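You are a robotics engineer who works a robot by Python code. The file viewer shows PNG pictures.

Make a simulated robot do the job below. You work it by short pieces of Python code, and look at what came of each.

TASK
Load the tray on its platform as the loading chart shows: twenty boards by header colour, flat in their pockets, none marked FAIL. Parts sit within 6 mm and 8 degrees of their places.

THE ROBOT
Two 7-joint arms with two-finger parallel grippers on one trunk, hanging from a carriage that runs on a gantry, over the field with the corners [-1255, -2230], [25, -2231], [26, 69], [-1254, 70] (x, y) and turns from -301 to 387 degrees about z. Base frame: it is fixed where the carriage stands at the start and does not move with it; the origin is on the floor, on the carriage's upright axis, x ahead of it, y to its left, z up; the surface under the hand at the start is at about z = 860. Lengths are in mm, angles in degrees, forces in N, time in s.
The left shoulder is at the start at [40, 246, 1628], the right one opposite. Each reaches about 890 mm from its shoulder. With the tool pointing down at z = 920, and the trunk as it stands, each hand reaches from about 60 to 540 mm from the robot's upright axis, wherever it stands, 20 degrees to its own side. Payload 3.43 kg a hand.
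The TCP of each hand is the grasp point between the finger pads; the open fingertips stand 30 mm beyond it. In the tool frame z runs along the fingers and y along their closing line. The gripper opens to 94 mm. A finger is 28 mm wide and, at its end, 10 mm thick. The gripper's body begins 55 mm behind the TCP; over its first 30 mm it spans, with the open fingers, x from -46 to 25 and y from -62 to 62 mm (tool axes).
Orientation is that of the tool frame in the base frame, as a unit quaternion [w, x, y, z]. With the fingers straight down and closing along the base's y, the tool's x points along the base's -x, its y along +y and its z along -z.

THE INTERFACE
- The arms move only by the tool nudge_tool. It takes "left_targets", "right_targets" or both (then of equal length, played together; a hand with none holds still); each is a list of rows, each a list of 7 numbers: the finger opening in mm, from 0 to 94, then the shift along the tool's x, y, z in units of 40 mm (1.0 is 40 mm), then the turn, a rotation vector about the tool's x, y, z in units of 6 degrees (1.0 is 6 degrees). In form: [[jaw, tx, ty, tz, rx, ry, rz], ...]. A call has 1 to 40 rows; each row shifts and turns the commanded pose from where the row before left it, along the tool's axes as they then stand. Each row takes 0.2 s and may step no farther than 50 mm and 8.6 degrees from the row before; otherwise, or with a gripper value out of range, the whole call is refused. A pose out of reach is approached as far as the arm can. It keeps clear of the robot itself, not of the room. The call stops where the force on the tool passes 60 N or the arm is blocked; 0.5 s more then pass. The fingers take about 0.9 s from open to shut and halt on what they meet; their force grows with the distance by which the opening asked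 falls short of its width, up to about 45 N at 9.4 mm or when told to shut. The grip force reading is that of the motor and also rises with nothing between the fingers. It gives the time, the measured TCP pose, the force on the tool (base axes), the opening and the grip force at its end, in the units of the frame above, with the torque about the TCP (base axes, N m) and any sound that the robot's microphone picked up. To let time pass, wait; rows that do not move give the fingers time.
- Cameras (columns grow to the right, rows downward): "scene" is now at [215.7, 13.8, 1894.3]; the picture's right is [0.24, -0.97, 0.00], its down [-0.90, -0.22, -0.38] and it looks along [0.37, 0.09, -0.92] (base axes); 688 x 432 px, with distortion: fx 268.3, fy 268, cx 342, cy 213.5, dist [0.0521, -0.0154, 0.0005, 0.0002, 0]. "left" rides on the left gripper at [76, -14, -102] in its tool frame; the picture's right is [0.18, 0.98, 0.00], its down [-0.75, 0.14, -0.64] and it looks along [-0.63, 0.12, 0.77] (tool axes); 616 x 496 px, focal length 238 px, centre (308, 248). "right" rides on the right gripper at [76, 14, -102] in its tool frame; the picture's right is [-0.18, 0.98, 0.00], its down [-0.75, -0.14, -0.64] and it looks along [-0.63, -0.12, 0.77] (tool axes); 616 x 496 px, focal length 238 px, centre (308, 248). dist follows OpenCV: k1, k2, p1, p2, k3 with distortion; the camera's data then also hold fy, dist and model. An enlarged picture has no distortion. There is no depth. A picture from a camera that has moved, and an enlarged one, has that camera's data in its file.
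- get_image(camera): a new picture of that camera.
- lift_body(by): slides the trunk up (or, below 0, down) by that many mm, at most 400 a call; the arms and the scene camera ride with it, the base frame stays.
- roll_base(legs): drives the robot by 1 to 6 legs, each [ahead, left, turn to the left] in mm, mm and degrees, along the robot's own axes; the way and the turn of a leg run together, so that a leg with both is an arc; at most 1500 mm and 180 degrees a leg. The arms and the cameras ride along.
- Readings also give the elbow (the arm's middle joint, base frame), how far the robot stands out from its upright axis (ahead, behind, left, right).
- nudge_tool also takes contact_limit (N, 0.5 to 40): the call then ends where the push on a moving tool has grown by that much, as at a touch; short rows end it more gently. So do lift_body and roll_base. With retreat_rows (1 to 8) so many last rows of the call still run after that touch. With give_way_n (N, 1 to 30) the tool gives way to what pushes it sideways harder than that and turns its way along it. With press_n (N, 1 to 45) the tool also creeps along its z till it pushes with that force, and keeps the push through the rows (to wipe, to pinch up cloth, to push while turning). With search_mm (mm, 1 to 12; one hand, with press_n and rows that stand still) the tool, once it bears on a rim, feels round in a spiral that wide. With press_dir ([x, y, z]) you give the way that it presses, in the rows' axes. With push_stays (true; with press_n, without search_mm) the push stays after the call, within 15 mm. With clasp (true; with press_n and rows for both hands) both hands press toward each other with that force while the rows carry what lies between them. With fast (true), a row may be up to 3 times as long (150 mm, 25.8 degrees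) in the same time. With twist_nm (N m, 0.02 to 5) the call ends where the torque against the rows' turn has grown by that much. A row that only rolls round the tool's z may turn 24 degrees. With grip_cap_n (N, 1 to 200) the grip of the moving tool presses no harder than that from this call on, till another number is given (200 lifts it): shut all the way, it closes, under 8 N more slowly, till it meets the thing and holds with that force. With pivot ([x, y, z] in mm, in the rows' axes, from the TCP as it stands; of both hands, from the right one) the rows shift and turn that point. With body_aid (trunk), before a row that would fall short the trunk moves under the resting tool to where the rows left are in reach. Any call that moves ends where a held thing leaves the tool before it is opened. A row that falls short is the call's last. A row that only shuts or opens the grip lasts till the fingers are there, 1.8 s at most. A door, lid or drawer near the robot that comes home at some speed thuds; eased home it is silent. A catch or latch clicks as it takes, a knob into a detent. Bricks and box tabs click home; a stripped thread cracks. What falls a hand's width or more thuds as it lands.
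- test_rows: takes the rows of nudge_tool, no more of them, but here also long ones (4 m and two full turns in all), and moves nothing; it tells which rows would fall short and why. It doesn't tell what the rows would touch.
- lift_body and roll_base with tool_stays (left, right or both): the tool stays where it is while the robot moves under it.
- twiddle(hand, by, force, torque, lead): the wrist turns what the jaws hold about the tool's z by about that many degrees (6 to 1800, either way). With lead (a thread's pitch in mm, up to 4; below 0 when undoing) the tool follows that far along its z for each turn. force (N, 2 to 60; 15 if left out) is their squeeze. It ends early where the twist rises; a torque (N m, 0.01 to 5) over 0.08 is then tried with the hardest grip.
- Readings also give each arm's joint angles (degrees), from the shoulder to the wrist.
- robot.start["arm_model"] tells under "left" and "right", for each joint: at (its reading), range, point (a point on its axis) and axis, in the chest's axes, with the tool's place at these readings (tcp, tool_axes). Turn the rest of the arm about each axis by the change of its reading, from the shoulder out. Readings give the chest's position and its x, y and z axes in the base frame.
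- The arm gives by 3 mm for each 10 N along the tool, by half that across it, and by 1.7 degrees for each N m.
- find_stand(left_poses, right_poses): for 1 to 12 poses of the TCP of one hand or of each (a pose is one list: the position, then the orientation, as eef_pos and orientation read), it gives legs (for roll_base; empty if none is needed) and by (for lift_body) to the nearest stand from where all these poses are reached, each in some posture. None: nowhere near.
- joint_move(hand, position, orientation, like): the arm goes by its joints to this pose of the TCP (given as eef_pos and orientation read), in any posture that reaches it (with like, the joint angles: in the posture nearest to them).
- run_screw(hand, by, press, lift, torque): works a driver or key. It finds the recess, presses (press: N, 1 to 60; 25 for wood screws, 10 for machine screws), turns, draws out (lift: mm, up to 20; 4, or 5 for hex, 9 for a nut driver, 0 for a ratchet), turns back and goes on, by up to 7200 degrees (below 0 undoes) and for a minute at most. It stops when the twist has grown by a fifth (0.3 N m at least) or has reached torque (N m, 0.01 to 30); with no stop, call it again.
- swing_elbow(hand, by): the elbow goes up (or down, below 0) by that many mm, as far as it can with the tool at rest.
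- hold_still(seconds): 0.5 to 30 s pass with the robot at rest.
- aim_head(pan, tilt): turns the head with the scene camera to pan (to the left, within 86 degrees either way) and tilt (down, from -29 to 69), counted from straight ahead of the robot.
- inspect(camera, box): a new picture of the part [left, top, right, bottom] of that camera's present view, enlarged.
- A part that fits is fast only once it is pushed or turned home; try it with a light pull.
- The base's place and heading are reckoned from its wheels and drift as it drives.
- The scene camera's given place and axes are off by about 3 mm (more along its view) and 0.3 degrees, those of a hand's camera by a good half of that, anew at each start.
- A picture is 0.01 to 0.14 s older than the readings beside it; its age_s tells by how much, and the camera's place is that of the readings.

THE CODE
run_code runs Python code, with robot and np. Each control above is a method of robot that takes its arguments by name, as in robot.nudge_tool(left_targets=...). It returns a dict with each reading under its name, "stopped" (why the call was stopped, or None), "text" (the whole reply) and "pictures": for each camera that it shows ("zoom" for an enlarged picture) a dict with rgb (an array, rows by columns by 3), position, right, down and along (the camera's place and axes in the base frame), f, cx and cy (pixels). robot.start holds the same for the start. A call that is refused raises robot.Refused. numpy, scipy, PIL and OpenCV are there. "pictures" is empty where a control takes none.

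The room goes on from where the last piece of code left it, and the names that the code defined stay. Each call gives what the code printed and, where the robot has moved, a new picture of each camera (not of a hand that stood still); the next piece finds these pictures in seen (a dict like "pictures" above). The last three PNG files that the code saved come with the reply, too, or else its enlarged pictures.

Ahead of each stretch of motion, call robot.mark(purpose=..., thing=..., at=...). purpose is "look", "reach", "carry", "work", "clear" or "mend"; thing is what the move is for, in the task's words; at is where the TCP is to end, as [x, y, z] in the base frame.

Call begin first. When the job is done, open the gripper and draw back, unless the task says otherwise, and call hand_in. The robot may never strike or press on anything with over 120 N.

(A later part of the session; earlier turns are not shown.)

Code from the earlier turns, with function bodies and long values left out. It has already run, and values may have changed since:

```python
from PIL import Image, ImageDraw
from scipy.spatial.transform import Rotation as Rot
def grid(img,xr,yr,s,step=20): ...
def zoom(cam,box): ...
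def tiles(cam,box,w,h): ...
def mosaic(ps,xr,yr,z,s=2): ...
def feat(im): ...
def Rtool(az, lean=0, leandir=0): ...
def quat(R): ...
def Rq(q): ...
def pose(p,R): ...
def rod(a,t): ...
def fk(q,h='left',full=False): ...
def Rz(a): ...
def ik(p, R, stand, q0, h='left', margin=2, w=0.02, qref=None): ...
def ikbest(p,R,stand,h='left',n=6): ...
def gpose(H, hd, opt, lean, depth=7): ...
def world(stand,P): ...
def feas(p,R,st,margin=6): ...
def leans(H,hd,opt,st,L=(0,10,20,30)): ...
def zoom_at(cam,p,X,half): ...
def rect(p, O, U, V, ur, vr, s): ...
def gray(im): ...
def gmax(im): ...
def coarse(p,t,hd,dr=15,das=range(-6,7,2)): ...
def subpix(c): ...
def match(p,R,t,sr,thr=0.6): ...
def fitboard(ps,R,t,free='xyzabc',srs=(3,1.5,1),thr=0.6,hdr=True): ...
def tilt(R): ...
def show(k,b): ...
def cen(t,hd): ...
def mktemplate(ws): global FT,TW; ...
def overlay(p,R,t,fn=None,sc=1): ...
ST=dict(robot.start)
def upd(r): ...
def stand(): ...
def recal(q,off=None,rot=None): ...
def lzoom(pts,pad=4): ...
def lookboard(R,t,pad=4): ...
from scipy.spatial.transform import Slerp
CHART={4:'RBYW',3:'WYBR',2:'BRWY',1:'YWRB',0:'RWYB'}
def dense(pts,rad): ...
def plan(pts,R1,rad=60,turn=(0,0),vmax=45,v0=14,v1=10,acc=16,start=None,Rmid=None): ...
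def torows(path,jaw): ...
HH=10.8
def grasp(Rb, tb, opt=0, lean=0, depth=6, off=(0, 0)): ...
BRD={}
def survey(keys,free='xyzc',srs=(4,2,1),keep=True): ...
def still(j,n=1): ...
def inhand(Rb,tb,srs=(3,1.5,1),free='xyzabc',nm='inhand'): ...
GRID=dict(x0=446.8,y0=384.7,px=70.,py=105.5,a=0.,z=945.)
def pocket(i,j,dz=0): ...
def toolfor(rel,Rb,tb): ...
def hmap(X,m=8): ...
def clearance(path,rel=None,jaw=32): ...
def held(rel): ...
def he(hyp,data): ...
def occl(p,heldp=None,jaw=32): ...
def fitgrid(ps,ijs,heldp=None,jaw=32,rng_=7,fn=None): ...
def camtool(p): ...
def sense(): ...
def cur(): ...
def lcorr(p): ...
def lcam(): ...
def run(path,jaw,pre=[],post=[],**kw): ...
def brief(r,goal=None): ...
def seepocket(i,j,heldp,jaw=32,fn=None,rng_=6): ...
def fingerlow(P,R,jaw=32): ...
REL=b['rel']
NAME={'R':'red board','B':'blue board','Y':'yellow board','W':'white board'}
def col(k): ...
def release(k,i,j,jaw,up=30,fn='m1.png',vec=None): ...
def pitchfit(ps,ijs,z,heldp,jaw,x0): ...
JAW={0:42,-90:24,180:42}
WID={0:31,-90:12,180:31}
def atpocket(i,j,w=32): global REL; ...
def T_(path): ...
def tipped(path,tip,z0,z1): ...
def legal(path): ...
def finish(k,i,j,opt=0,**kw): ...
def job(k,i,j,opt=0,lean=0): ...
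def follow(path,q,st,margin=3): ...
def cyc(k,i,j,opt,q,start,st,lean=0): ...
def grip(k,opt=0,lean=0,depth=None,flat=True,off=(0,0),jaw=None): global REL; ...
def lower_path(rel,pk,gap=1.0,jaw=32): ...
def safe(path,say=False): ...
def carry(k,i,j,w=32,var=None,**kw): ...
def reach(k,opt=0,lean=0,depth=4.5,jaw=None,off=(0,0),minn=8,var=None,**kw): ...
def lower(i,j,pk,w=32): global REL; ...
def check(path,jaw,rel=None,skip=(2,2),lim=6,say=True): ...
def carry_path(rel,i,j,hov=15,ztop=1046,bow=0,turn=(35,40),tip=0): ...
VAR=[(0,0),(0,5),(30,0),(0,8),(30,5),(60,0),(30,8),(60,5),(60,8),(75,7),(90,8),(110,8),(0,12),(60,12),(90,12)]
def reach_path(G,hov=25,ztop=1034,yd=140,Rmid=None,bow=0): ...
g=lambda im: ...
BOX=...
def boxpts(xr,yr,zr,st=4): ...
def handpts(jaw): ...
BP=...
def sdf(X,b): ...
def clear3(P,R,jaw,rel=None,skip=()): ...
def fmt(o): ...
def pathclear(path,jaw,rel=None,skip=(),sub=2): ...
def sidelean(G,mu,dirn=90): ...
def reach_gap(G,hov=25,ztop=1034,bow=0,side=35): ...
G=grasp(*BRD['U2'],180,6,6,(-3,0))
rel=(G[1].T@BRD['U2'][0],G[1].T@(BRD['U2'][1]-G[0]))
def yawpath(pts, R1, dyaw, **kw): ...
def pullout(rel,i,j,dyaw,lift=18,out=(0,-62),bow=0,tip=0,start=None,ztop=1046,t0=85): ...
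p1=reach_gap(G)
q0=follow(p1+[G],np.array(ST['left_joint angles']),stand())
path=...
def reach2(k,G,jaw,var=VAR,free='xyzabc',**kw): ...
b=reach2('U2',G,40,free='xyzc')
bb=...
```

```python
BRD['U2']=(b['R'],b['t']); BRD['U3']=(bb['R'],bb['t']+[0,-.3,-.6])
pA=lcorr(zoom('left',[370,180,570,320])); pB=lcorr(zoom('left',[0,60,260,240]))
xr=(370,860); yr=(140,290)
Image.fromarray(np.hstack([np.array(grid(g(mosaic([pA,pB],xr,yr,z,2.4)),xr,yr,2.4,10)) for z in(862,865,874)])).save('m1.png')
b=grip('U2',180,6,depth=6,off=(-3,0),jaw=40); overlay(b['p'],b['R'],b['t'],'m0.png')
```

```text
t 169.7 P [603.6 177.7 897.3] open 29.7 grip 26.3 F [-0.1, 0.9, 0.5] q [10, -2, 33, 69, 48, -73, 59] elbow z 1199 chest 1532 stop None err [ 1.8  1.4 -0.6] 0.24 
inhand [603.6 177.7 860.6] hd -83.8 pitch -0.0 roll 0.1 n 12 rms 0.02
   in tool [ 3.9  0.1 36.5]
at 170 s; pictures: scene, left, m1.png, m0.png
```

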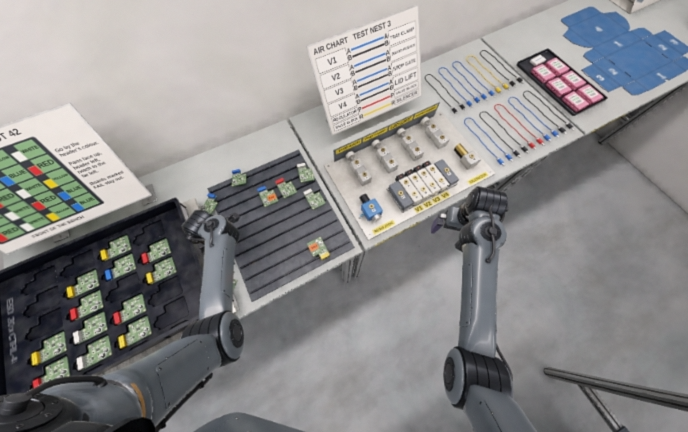

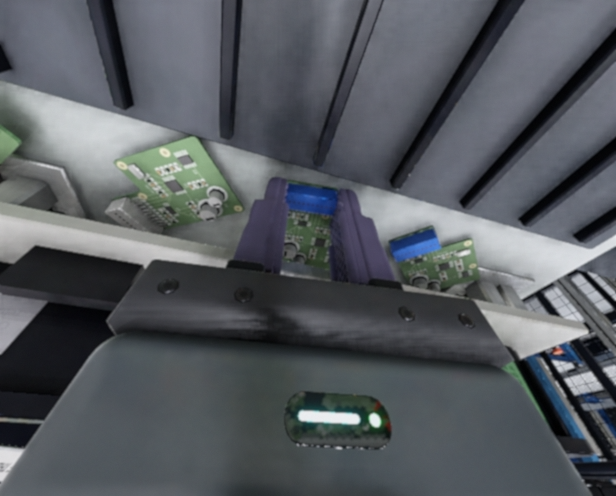

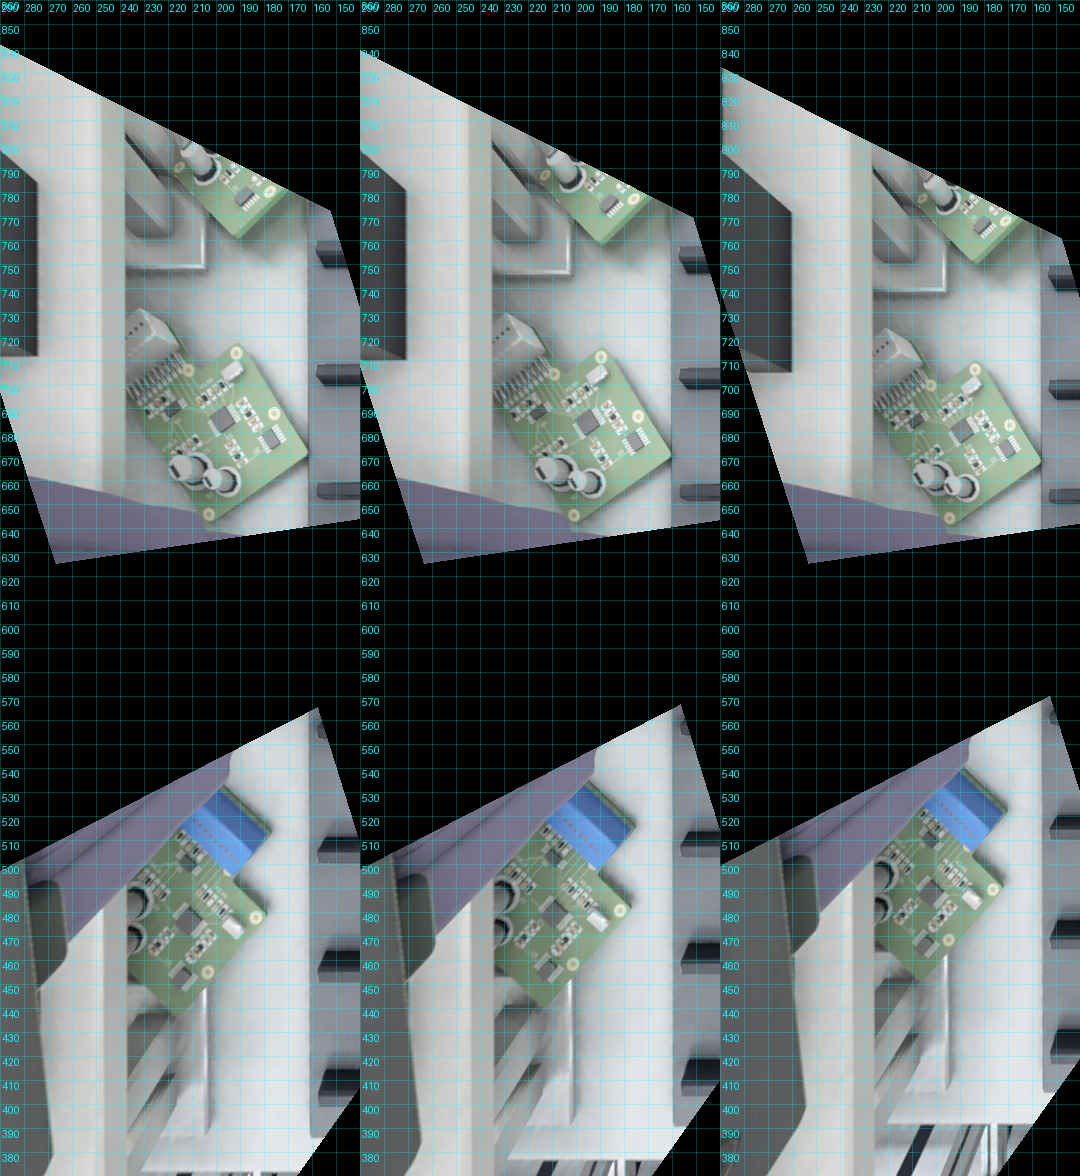

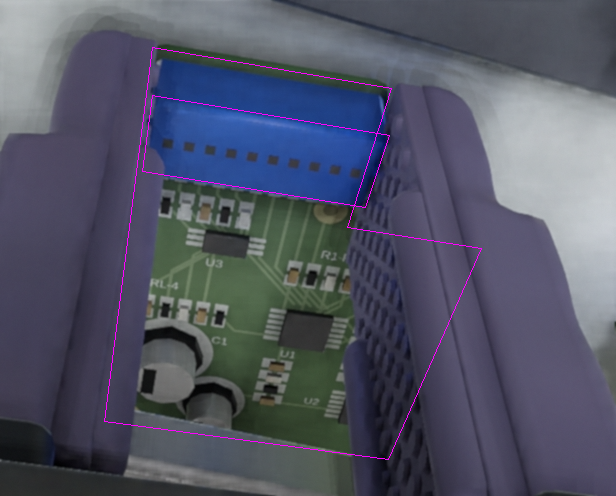

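```python
BOX['foot0']=((388,460),(200,270),(850,863.5)); BOX['leg0']=((400,446),(213,260),(850,900)); BOX['table']=((360,1000),(-240,830),(800,859.5)); BOX['mat']=((390,863),(-227,160),(850,865))
p=lookboard(*BRD['U1'],10); best=None
for pit in(0,-3):
    for rol in(0,-3):
        bb=fitboard([p],BRD['U1'][0]@Rot.from_euler('yx',[-pit,rol],degrees=True).as_matrix(),BRD['U1'][1],srs=(5,3,1.5,1))
        if bb and(best is None or bb['n']-40*bb['rms']>best['n']-40*best['rms']): best=bb
show('U1',best); overlay(p,best['R'],best['t'],'m0.png')
if best['n']>=10: BRD['U1']=(best['R'],best['t'])
for bow,tip in((40,5),(50,6),(60,8)):
    path=pullout(REL,1,0,-186,lift=20,bow=bow,tip=tip); print(len(path),legal(path),safe(path,True),T_(path))
    if legal(path) and safe(path) and T_(path).startswith('every'): break
pathclear(path[:9],31,REL)
```

```text
U1 [520.9 192.6 861.6] hd -42.1 pitch -1.9 roll -1.8 n 15 rms 0.05
33 True True every row is in reach
   1 [603.6 177.7 903.8] finger plat 5.2 | body wallR 7.9 | cam rib4 96.1 | board table 2.5
   2 [603.6 177.3 915.2] finger plat 4.6 | body wallR 8.1 | cam rib4 105.1 | board mat 11.3
   3 [603.6 161.8 917.8] finger plat 12.1 | body wallR 16.0 | cam rib4 112.1 | board rib4 6.2
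   4 [603.6 140.4 918.4] finger rib4 15.8 | body wallR 34.4 | cam rib4 113.6 | board rib4 6.1
   5 [603.6 114.1 919.8] finger rib4 16.6 | body wallR 58.3 | cam rib4 114.6 | board rib3 7.1
   6 [603.6 105.7 944.3] finger rib4 28.2 | body wallR 78.4 | cam rib4 127.6 | board plat 18.1
   7 [603.6 105.7 966.9] finger rib4 50.9 | body wallR 85.8 | cam rib4 151.2 | board plat 22.5
   8 [603.6 105.7 986.5] finger rib4 71.7 | body wallR 90.5 | cam rib3 172.2 | board plat 35.6
at 170 s; pictures: scene, m0.png
```

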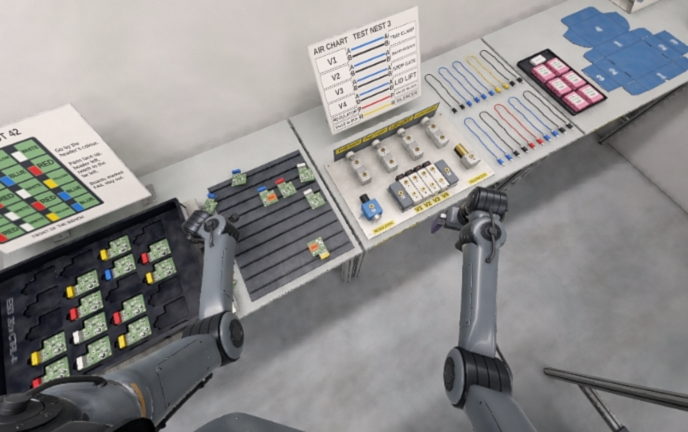

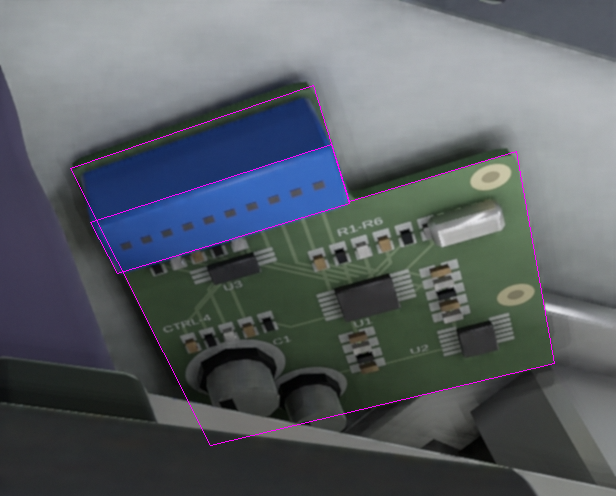

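```python
path=pullout(REL,1,0,-186,lift=20,out=(0,-72),bow=40,tip=5,t0=95); assert legal(path) and safe(path,True) and T_(path).startswith('every')
assert CHART[1][3]=='B'
robot.mark(purpose='carry',thing='blue board',at=(path[-1][0]-[0,0,23]).tolist()); r=run(path,0)
pk=atpocket(1,0)
```

```text
t 176.6 P [518.8 386.4 998.6] open 29.7 grip 26.3 F [0.9, 0.7, -0.6] q [6, -8, 84, 101, -17, -98, -115] elbow z 1191 chest 1532 stop None err [-0.6 -1.1  0.7] 0.25 
inhand [518.8 387.1 961.5] hd 89.7 pitch 3.8 roll 0.7 n 8 rms 0.04
   in tool [ 4.5  0.2 36.8]
grid d [-1.24, -0.13, 0.25, -0.02] score 0.56 n 830
   board - pocket [ 0.6 -0.3 17.1]
at 177 s; pictures: scene, left, m2.png
```

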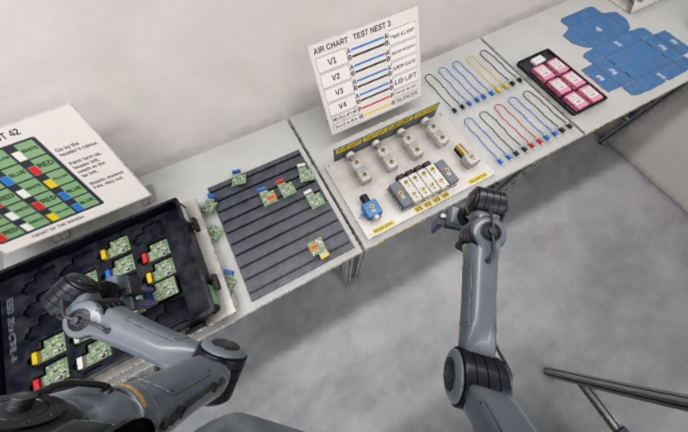

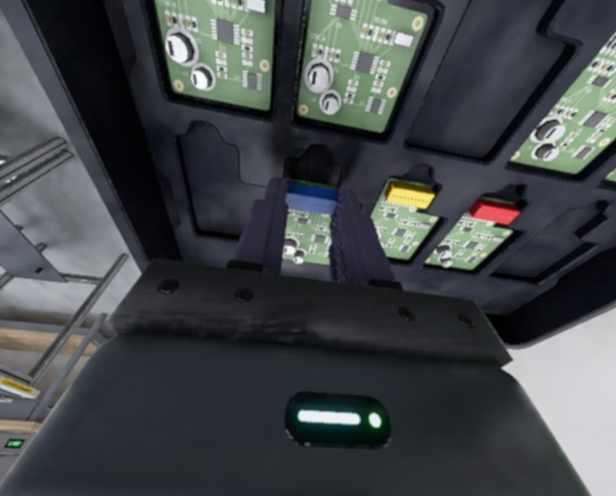

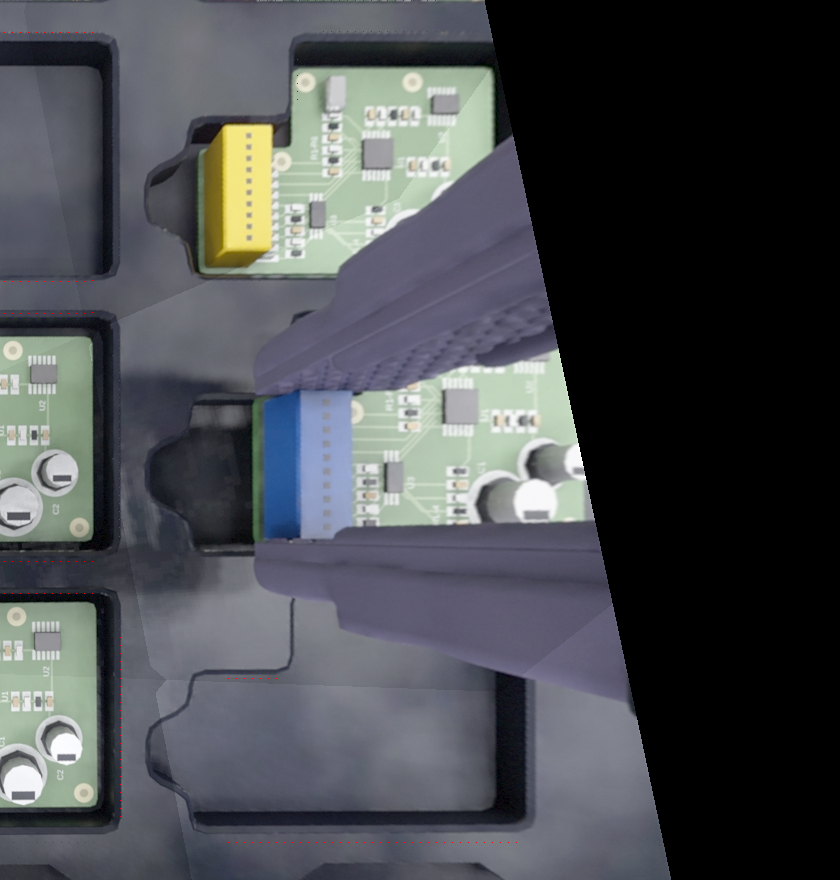

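```python
ok=lower(1,0,(pk[0],pocket(1,0)[1]+[0,.3,-.3],pk[2])); print(ok)
if ok: release('U2',1,0,39,up=22)
```

```text
board above floor at release 4.4
t 177.7 P [518.2 388.4 976.3] open 29.7 grip 25.8 F [-0.4, -0.6, -0.1] q [9, -7, 89, 96, -18, -96, -119] elbow z 1195 chest 1532 stop None err [-0.9 -1.1 -1. ] 0.44 
inhand [518.9 386.8 939.4] hd 90.1 pitch 0.1 roll -0.5 n 8 rms 0.04
   in tool [ 4.6  0.2 36.7]
grid d [-1.7, -1.57, -0.37, -0.02] score 0.51 n 686
   in pocket [ 1.1  0.8 -4.5] yaw 0.1
True
t 179.1 P [519.1 388.8 998.4] open 39.0 grip 0.0 F [-0.4, 0.4, 0.4] q [10, -7, 90, 100, -18, -100, -119] elbow z 1195 chest 1532 stop None err [1.  0.3 0.1] 0.23 
seated [518.7 386.6 936.4] hd 91.2 pitch 0.2 roll -0.1 n 16 rms 0.04
grid d [1.07, -2.28, -0.47, -0.06] score 0.71 n 869
   off [-1.8  1.4 -7.4] yaw 1.2
at 179 s; pictures: scene, left, m2.png, m1.png
```

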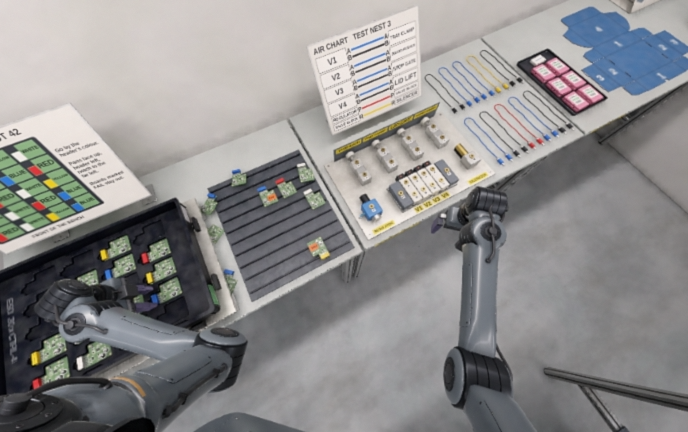

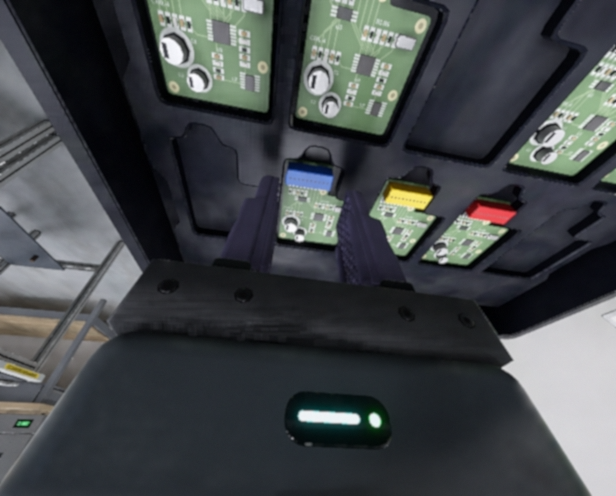

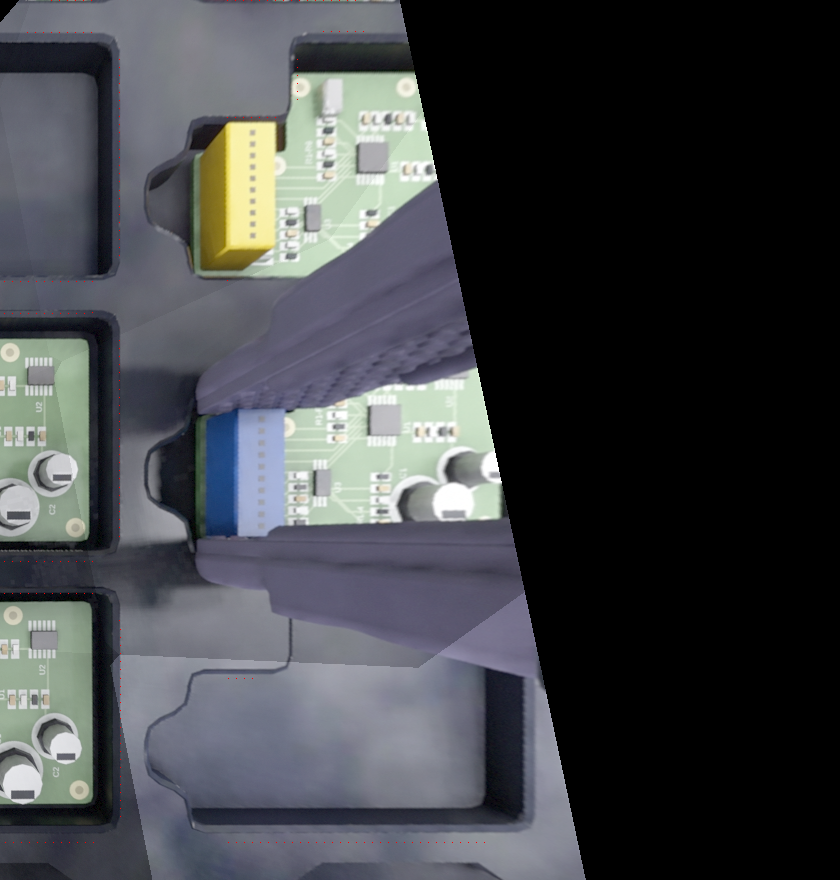

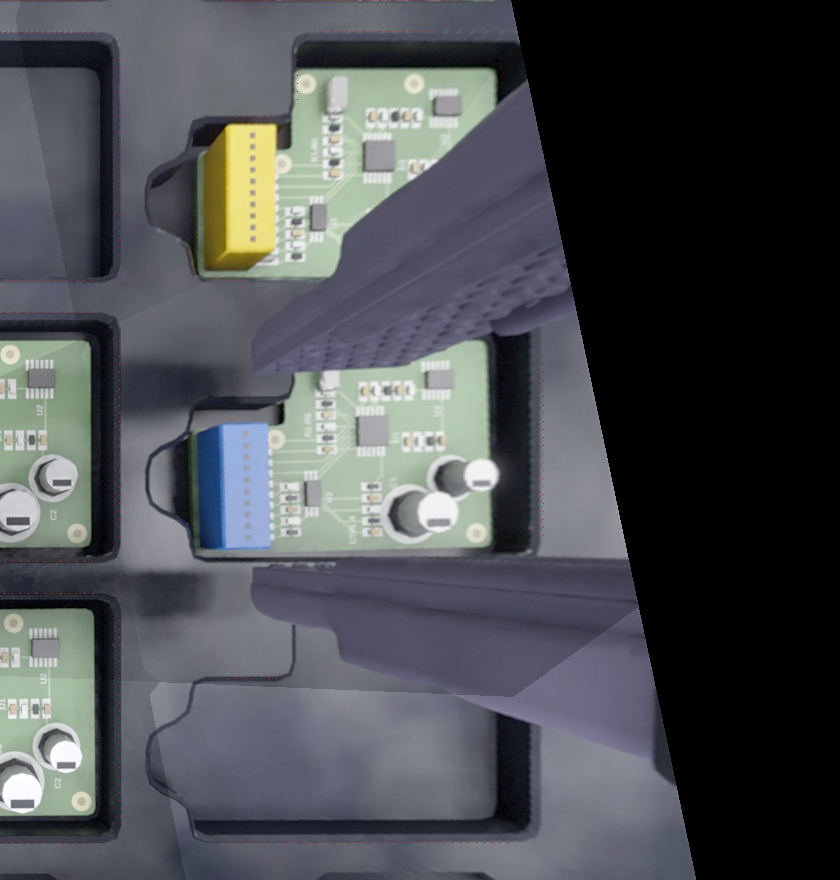

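```python
Rb,tb=BRD['U1']
def overlapB(G,Rb,tb):
    P,R=G; v,w=np.meshgrid(np.arange(-15,15.1,.5),np.arange(0,10.8,.5)); a=[]
    for u in(-6,6):
        X=(np.stack([0*v+u,v,w],-1)@Rb.T+tb-P)@R; a.append(((np.abs(X[...,0])<13.3)&(X[...,2]<30)).sum()*.25)
    return a
out=[]
for lam in(10,15,20,25):
  for mu in(0,4,8):
    for sv in(-10,-13,-16):
      for low in(1.5,3):
        G=sidelean(grasp(Rb,tb,90,lam,HH-low,(0,sv)),mu,138); o=clear3(*G,19)
        out.append((min(o['finger'][0][0],o['body'][0][0]-2),lam,mu,sv,low,overlapB(G,Rb,tb),fmt(o)))
out.sort(key=lambda t:-t[0])
for o in [o for o in out if min(o[5])>=35][:14]: print(o)
```

```text
(-0.5233357437435018, 15, 4, -16, 1.5, [np.float64(41.0), np.float64(50.75)], 'finger mat -0.5,plat -0.1 | body wallR 6.1,insert 26.2 | cam rib1 73.4,rib0 78.5')
(-0.5750425381103241, 10, 8, -16, 3, [np.float64(39.75), np.float64(60.25)], 'finger mat -0.6,plat -0.5 | body wallR 4.4,insert 25.3 | cam rib1 80.4,rib2 85.4')
(-0.740888941334731, 15, 8, -13, 1.5, [np.float64(51.0), np.float64(76.0)], 'finger plat -0.7,mat -0.3 | body wallR 8.5,insert 29.4 | cam rib1 69.6,mat 78.0')
(-0.9200976564790153, 20, 8, -10, 1.5, [np.float64(42.75), np.float64(71.75)], 'finger plat -0.9,table 0.9 | body wallR 12.6,insert 34.2 | cam rib1 59.8,mat 68.2')
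(-1.0008629562622673, 15, 0, -16, 1.5, [np.float64(46.0), np.float64(46.0)], 'finger plat -1.0,mat -0.7 | body wallR 1.6,insert 21.3 | cam rib1 76.7,rib0 78.3')
(-1.042722251007831, 20, 0, -13, 1.5, [np.float64(39.5), np.float64(39.5)], 'finger plat -1.0,mat 1.1 | body wallR 5.5,insert 26.0 | cam rib1 66.9,rib0 68.3')
(-1.336886404796246, 10, 8, -16, 1.5, [np.float64(57.5), np.float64(77.5)], 'finger mat -1.3,plat -0.4 | body wallR 4.4,insert 24.1 | cam rib1 78.9,rib2 83.9')
(-1.375941518262266, 15, 8, -16, 1.5, [np.float64(36.0), np.float64(55.75)], 'finger mat -1.4,table 1.1 | body wallR 10.7,insert 30.9 | cam rib1 69.7,mat 78.1')
(-1.5956390353649113, 15, 4, -13, 1.5, [np.float64(57.5), np.float64(69.5)], 'finger plat -1.6,mat -0.1 | body wallR 3.9,insert 24.8 | cam rib1 73.3,rib0 78.7')
(-2.006670577542309, 25, 0, -10, 1.5, [np.float64(37.0), np.float64(37.0)], 'finger plat -2.0,mat 2.2 | body wallR 9.5,insert 30.1 | cam rib1 56.6,rib0 57.7')
(-2.0411745424030414, 10, 4, -16, 1.5, [np.float64(62.75), np.float64(72.25)], 'finger plat -1.6,mat -0.8 | body wallR -0.0,insert 19.6 | cam rib1 82.5,rib0 88.4')
(-2.0433324134064605, 10, 4, -16, 3, [np.float64(45.25), np.float64(55.0)], 'finger plat -1.6,mat -0.8 | body wallR -0.0,insert 21.0 | cam rib1 84.0,rib0 89.9')
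(-2.1155220692353964, 10, 8, -13, 1.5, [np.float64(76.0), np.float64(101.0)], 'finger plat -2.1,mat -0.4 | body wallR 2.2,insert 22.7 | cam rib1 79.0,rib2 83.4')
(-2.1176799402388724, 10, 8, -13, 3, [np.float64(53.75), np.float64(79.25)], 'finger plat -2.1,mat 0.1 | body wallR 2.2,insert 24.0 | cam rib1 80.5,rib2 84.9')
at 179 s; pictures: none, as the robot has not moved
```

```python
from scipy.optimize import differential_evolution
HB=((-6,6),(-15.4,15.4),(0,10.8)); PL=[((-71.7,-18.5),(-37.7,16.3),(-1.8,0)),((-18.5,6.2),(-16.4,16.3),(-1.8,0)),((-13,-6),(-14,14),(0,2.2))]
def handlite(jaw):
    h=jaw/2; F=[]
    for s in(-1,1):
        for x in(-13.8,13.8):
            F+=[(x,s*(h+14.5),z) for z in np.arange(-25,2.1,3)]+[(x,s*h,z) for z in np.arange(12,30.6,2)]+[(x,s*(h+10),z) for z in(2,10,20,27)]+[(x,s*(h+8),30.5)]
        F+=[(x,s*(h+d),30.5) for x in np.linspace(-13.8,13.8,10) for d in(0,4,8)]
    B=[(x,y,z) for x in(-46,25) for y in(-46,46) for z in(-55,-70,-85,-100)]
    return np.array(F),np.array(B)
def gU1(x):
    lam,mu,sv,su,hz,dl,jaw=x
    R=Rtool(90+dl,lam,90+dl); tip=np.array([su,sv,hz]); G=(tb+Rb@(tip-30*R[:,2]),Rb@R)
    return sidelean(G,mu,138+dl)
def evalU1(x):
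    G=gU1(x); F,B=handlite(x[6]); F=F@G[1].T+G[0]; B=B@G[1].T+G[0]
    c1=min(sdf(F,BOX[n]).min() for n in('plat','mat','table','rib1','rib2','clip1')); c2=sdf(B,BOX['wallR']).min()
    Fb=(F-tb)@Rb; c3=sdf(Fb,HB).min(); c4=min(sdf(Fb,b_).min() for b_ in PL)
    Hc=(np.array([(u,v,w) for u in(-6,6) for v in np.linspace(-15.4,15.4,16) for w in(6,10.8)])@Rb.T+tb-G[0])@G[1]; k=(np.abs(Hc[:,0])<15)&(Hc[:,2]<31)
    c3=min(c3,x[6]/2-np.abs(Hc[k,1]).max()) if k.any() else -5
    return c1,c2,c3,c4,min(overlapB(G,Rb,tb))
for dmax,mumax in((0,8),(0,14),(15,8),(30,8),(42,8)):
    def cost(x):
        c1,c2,c3,c4,ov=evalU1(x); return -min(c1,c2-3,c3+.5,c4+1)+max(0,45-ov)*.3
    s=differential_evolution(cost,[(0,20),(0,mumax),(-22,-5),(-5,8),(3,8),(dmax-.01,dmax),(17,42)],seed=1,maxiter=40,popsize=10,polish=False)
    print(dmax,mumax,s.x,np.round(evalU1(s.x),1))
```

```text
0 8 [ 19.8   6.5 -11.6   0.8   5.6  -0.   17. ] [ 0.9 12.2  1.1  2.9 45. ]
0 14 [ 19.6   6.5 -11.7   0.7   5.5  -0.   17.2] [ 0.8 12.   1.3  3.  45.8]
15 8 [ 19.9   1.4 -10.8   1.3   5.9  15.   20.2] [ 2.2 13.5  1.7  3.  45.2]
30 8 [ 12.9   0.1 -10.    3.7   6.2  30.   29.5] [ 4.  12.2  3.6  4.3 45. ]
42 8 [ 5.3  0.  -8.1  6.   6.8 42.  40. ] [ 5.9  9.1  5.6  5.2 45.2]
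at 179 s; pictures: none, as the robot has not moved
```

```python
def tipgrasp(tip,az,lean,ld):
    R=Rtool(az,lean,ld); return np.array(tip,float)-30*R[:,2],R
G=tipgrasp([520.3,184.2,861.6+4.8],90,6,90); print(fmt(clear3(*G,41)))
def reach_gap(G,hov=25,ztop=1034,bow=0,side=35,dyaw=None):
    P,R=cur(); E=G[0]-G[1][:,2]*hov
    f=lambda y: P[0]+(E[0]-P[0])*np.clip((y-P[1])/(E[1]-P[1]),0,1)+bow*np.exp(-((y-260)/260)**2)
    y1=max(P[1]-90,320); pts=[[f(y1),y1,ztop],[E[0]+bow*.5,E[1]-side,ztop],[E[0],E[1]-side*.3,E[2]+35],E]
    kw=dict(rad=45,turn=(10,60),v0=18,vmax=44)
    return plan(pts,G[1],**kw) if dyaw is None else yawpath(pts,G[1],dyaw,**kw)
b=reach2('U1',G,41,dyaw=180)
```

```text
finger table 5.0,plat 5.1 | body wallR 8.9,insert 22.3 | cam rib2 91.9,rib3 91.9
bow 60 tip 0 rows 27 clear 5.3
t 185.0 P [518.5 178.9 921.7] open 41.1 grip 0.0 F [0.0, -0.1, 0.2] q [-6, -5, 22, 90, 56, -80, 55] elbow z 1191 chest 1531 stop None err [-1.8  0.5  0.6] 0.51 
U1 [519.9 191.7 861.3] hd -42.1 pitch -1.9 roll -1.9 n 10 rms 0.03
at 185 s; pictures: scene, left, m0.png
```

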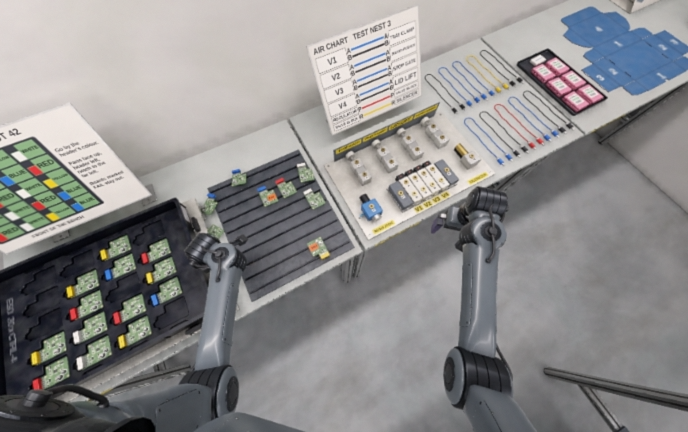

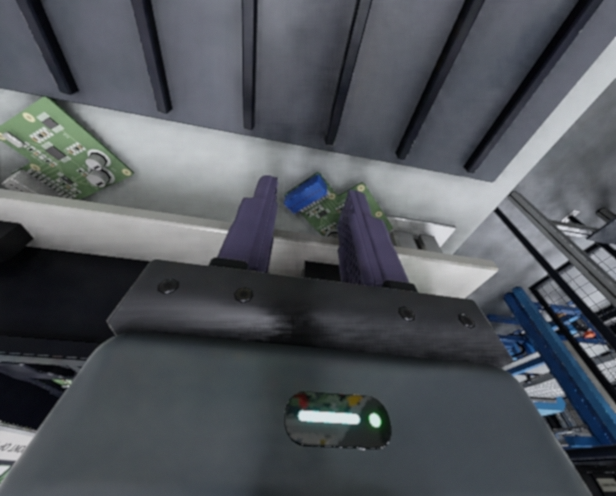

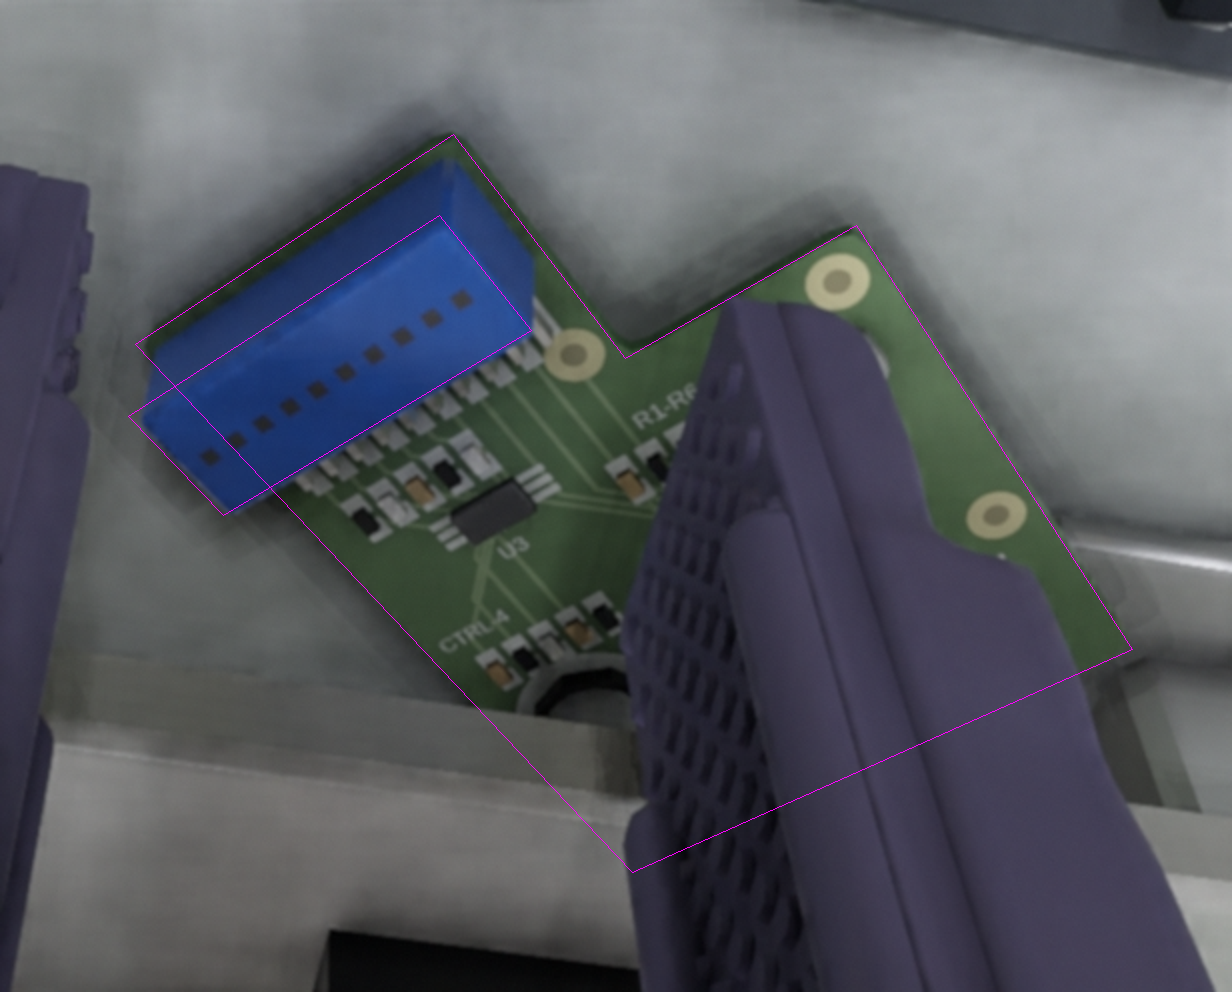

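```python
BRD['U1']=(b['R'],b['t'])
G=tipgrasp([520.5,183.5,861.3+4.8],90,6,90)
robot.mark(purpose='reach',thing='blue board',at=G[0].tolist())
path=plan([G[0]-G[1][:,2]*12,G[0]],G[1],rad=8,turn=(0,8),v0=12,v1=6,acc=8); r=run(path,41,post=still(0),grip_cap_n=30)
P,R=cur(); p=lzoom([[x,y,862] for x in(440,545) for y in(155,250)]); 
def multifit(p,cands,**kw):
    best=None
    for R0,t0 in cands:
        bb=fitboard([p],R0,t0,srs=(4,2.5,1.5,1),**kw)
        if bb and(best is None or bb['n']-40*bb['rms']>best['n']-40*best['rms']): best=bb
    return best
w=r['left_opening']
c=np.array([P[0]-w/2-.3,184.3,861.3])
best=multifit(p,[(Rz(h),c+Rz(h)@[6,15.4,0]) for h in range(-42,3,4)]); show('U1',best)
(overlay(p,best['R'],best['t'],sc=2) if best else Image.fromarray(p['rgb'])).save('m0.png')
```

```text
t 187.6 P [520.9 179.9 898. ] open 11.1 grip 29.6 F [-0.7, 0.2, 0.4] q [-3, -9, 28, 85, 50, -74, 55] elbow z 1191 chest 1531 stop None err [ 0.4 -0.4  2. ] 0.20 
U1 [521.  198.4 861.9] hd 0.0 pitch -3.1 roll 1.0 n 11 rms 0.03
at 188 s; pictures: scene, left, m0.png
```

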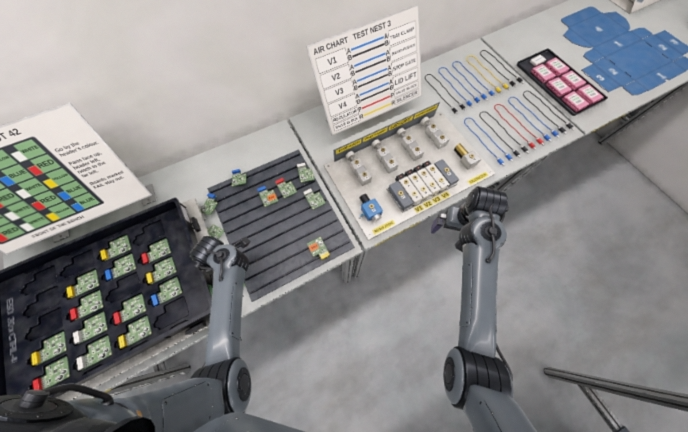

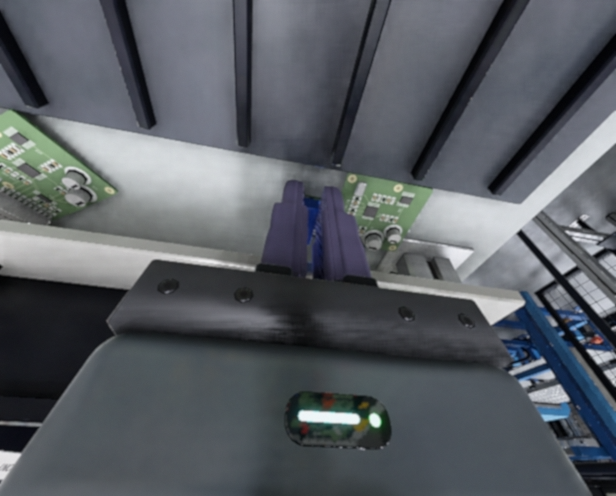

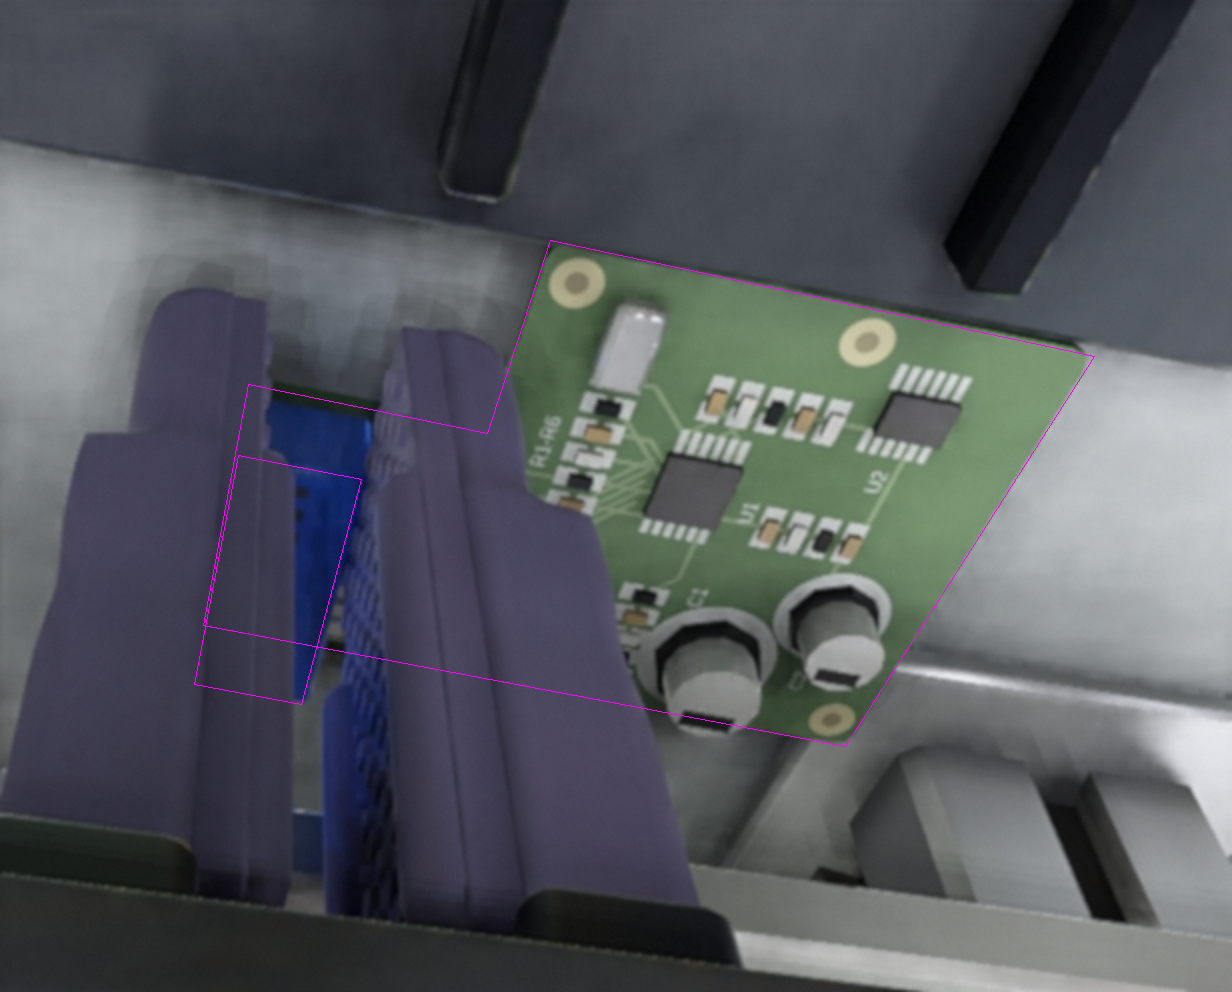

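```python
P,R=cur(); REL=(R.T@best['R'],R.T@(best['t']-P)); print(REL[1])
RELf=(R.T@Rz(0)@Rot.from_euler('x',1,degrees=True).as_matrix(),REL[1])
for bow,tip in((0,0),(30,0),(60,0),(30,5),(60,5),(90,0),(90,5)):
    path=pullout(RELf,0,0,90,lift=19,out=(3,-40),bow=bow,tip=tip,t0=65); qs=follow(path,np.array(ST['left_joint angles']),stand())
    print(bow,tip,len(path),legal(path),safe(path),'J2min %d J6min %d'%(qs[:,1].min(),qs[:,5].min()),np.round(qs[-1]),T_(path))
path=pullout(RELf,0,0,90,lift=19,out=(3,-40),bow=30,tip=0,t0=65); pathclear(path,12,RELf)
```

```text
[-14.7  -0.1  37.7]
0 0 22 True False J2min -9 J6min -111 [ -17.    1.   46.  101.   70. -104.  107.    0.    0.] every row is in reach
30 0 22 True False J2min -9 J6min -111 [ -17.    0.   47.  102.   68. -103.  109.    0.    0.] every row is in reach
60 0 22 True False J2min -9 J6min -111 [ -17.   -0.   47.  102.   67. -103.  109.    0.    0.] every row is in reach
30 5 22 True False J2min -9 J6min -110 [ -19.    5.   41.   99.   81. -107.  102.    0.    0.] every row is in reach
60 5 22 True False J2min -9 J6min -111 [ -19.    5.   41.   99.   81. -107.  102.    0.    0.] every row is in reach
90 0 22 True False J2min -9 J6min -111 [ -17.   -0.   47.  102.   66. -103.  110.    0.    0.] every row is in reach
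90 5 22 True False J2min -9 J6min -111 [ -19.    5.   41.   99.   81. -107.  102.    0.    0.] every row is in reach
   1 [520.9 179.9 904.2] finger plat 5.7 | body wallR 9.9 | cam rib2 97.1 | board foot0 -0.2
   2 [520.9 179.5 915. ] finger plat 4.9 | body wallR 10.1 | cam rib2 105.6 | board leg0 3.4
   3 [521.8 164.9 917.6] finger plat 12.1 | body wallR 17.6 | cam rib2 112.3 | board rib1 4.4
   4 [523.  144.8 918.4] finger rib2 12.8 | body wallR 35.0 | cam rib2 114.0 | board rib1 6.1
   5 [523.9 129.9 933.9] finger rib2 21.0 | body wallR 51.8 | cam rib2 122.2 | board rib1 14.2
   6 [523.9 129.9 963.4] finger rib2 43.5 | body wallR 60.8 | cam rib2 144.8 | board plat 35.2
   7 [523.9 130.1 996.2] finger plat 67.6 | body wallR 74.5 | cam wallR 164.2 | board plat 49.8
   8 [ 524.   137.3 1024.2] finger wallR 72.6 | body wallR 94.4 | cam wallR 170.2 | board wallR 58.2
   9 [ 524.2  157.  1041.4] finger wallR 57.9 | body wallR 109.4 | cam wallR 166.1 | board wallR 43.4
   10 [ 524.5  181.8 1046.3] finger wallR 41.0 | body wallR 116.6 | cam wallR 152.0 | board wallR 28.0
   11 [ 524.8  206.5 1046.4] finger wallR 31.3 | body wallR 113.7 | cam wallR 140.0 | board wallR 22.4
   12 [ 524.5  231.1 1046.4] finger wallR 28.8 | body wallR 112.9 | cam wallR 134.3 | board wallR 22.2
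   13 [ 521.9  256.1 1046.4] finger wallR 28.7 | body wallR 112.9 | cam wallR 131.1 | board wallR 22.1
   14 [ 516.4  281.8 1046.4] finger wallR 30.0 | body wallR 112.8 | cam wallR 131.1 | board wallR 22.1
   15 [ 507.4  308.7 1046.4] finger wallR 45.6 | body wallR 112.8 | cam wallR 131.3 | board wallR 22.1
   16 [ 495.1  336.1 1046. ] finger wallR 69.3 | body wallR 116.1 | cam wallR 138.0 | board wallR 22.5
   17 [ 484.2  358.7 1040.4] finger insert 64.8 | body wallF 117.7 | cam wallR 150.4 | board wallR 36.4
   18 [ 476.   374.1 1028.8] finger insert 53.2 | body wallF 105.0 | cam insert 156.0 | board wallF 34.4
   19 [ 471.   382.3 1015.4] finger insert 39.9 | body wallF 91.0 | cam insert 142.7 | board wallF 29.9
   20 [ 468.4  385.8 1004.5] finger insert 28.9 | body wallF 79.7 | cam insert 131.7 | board insert 22.3
   21 [467.1 387.3 997.6] finger insert 22.0 | body wallF 72.7 | cam insert 124.8 | board insert 15.4
at 188 s; pictures: scene
```

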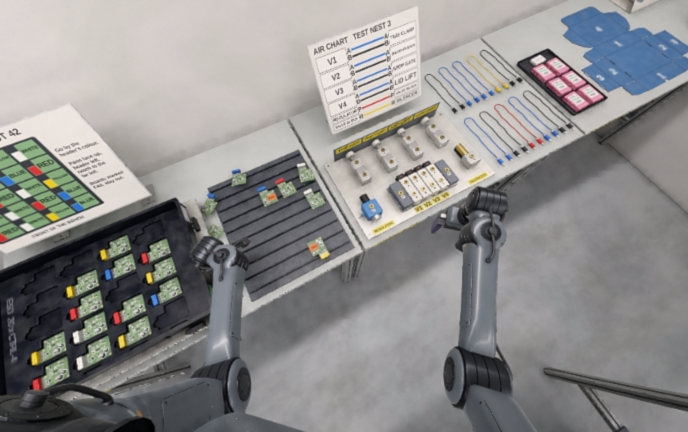

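```python
path=pullout(RELf,0,0,90,lift=20,out=(4,-40),bow=30,tip=0,t0=65,ztop=1041); assert legal(path) and T_(path).startswith('every')
assert CHART[0][3]=='B'
_fitgrid=fitgrid
def seepocket(i,j,heldp,jaw=32,fn=None,rng_=5):
    ps=[lcorr(p) for p in tiles('left',[60,0,560,260],200,160)]
    ijs=[(i,j)]+[(a,c) for a in range(max(0,i-2),min(5,i+3)) for c in range(max(0,j-1),min(4,j+2)) if(a,c)!=(i,j)]
    z0=GRID['z']; res=[]
    for dz in(0,-1.8,1.5):
        GRID['z']=z0+dz
        try: res.append((fitgrid(ps,ijs,heldp,jaw,fn='g%d.jpg'%len(res),rng_=rng_),len(res)))
        finally: GRID['z']=z0
    bst,n=max(res,key=lambda t:t[0][2])
    if fn: Image.open('g%d.jpg'%n).save(fn)
    return bst
robot.mark(purpose='carry',thing='blue board',at=(path[-1][0]-[0,0,23]).tolist()); r=run(path,0)
pk=atpocket(0,0,13)
```

```text
t 192.3 P [465.3 385.8 996.8] open 11.1 grip 29.0 F [0.7, 0.1, 0.4] q [-16, -1, 48, 102, 66, -102, 109] elbow z 1199 chest 1532 stop None err [-1.8 -1.5 -0.7] 0.34 
inhand [447.9 385.9 960.6] hd 90.2 pitch -3.0 roll -0.3 n 11 rms 0.03
   in tool [-14.4  -0.2  37.5]
grid d [-0.61, -2.0, -0.43, 0.04] score 0.75 n 542
grid d [-0.75, -2.63, 0.78, 0.18] score 0.76 n 548
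grid d [-0.75, -2.62, -2.52, 0.17] score 0.76 n 539
   board - pocket [-0.6  1.1 17.4]
at 192 s; pictures: scene, left, m2.png
```

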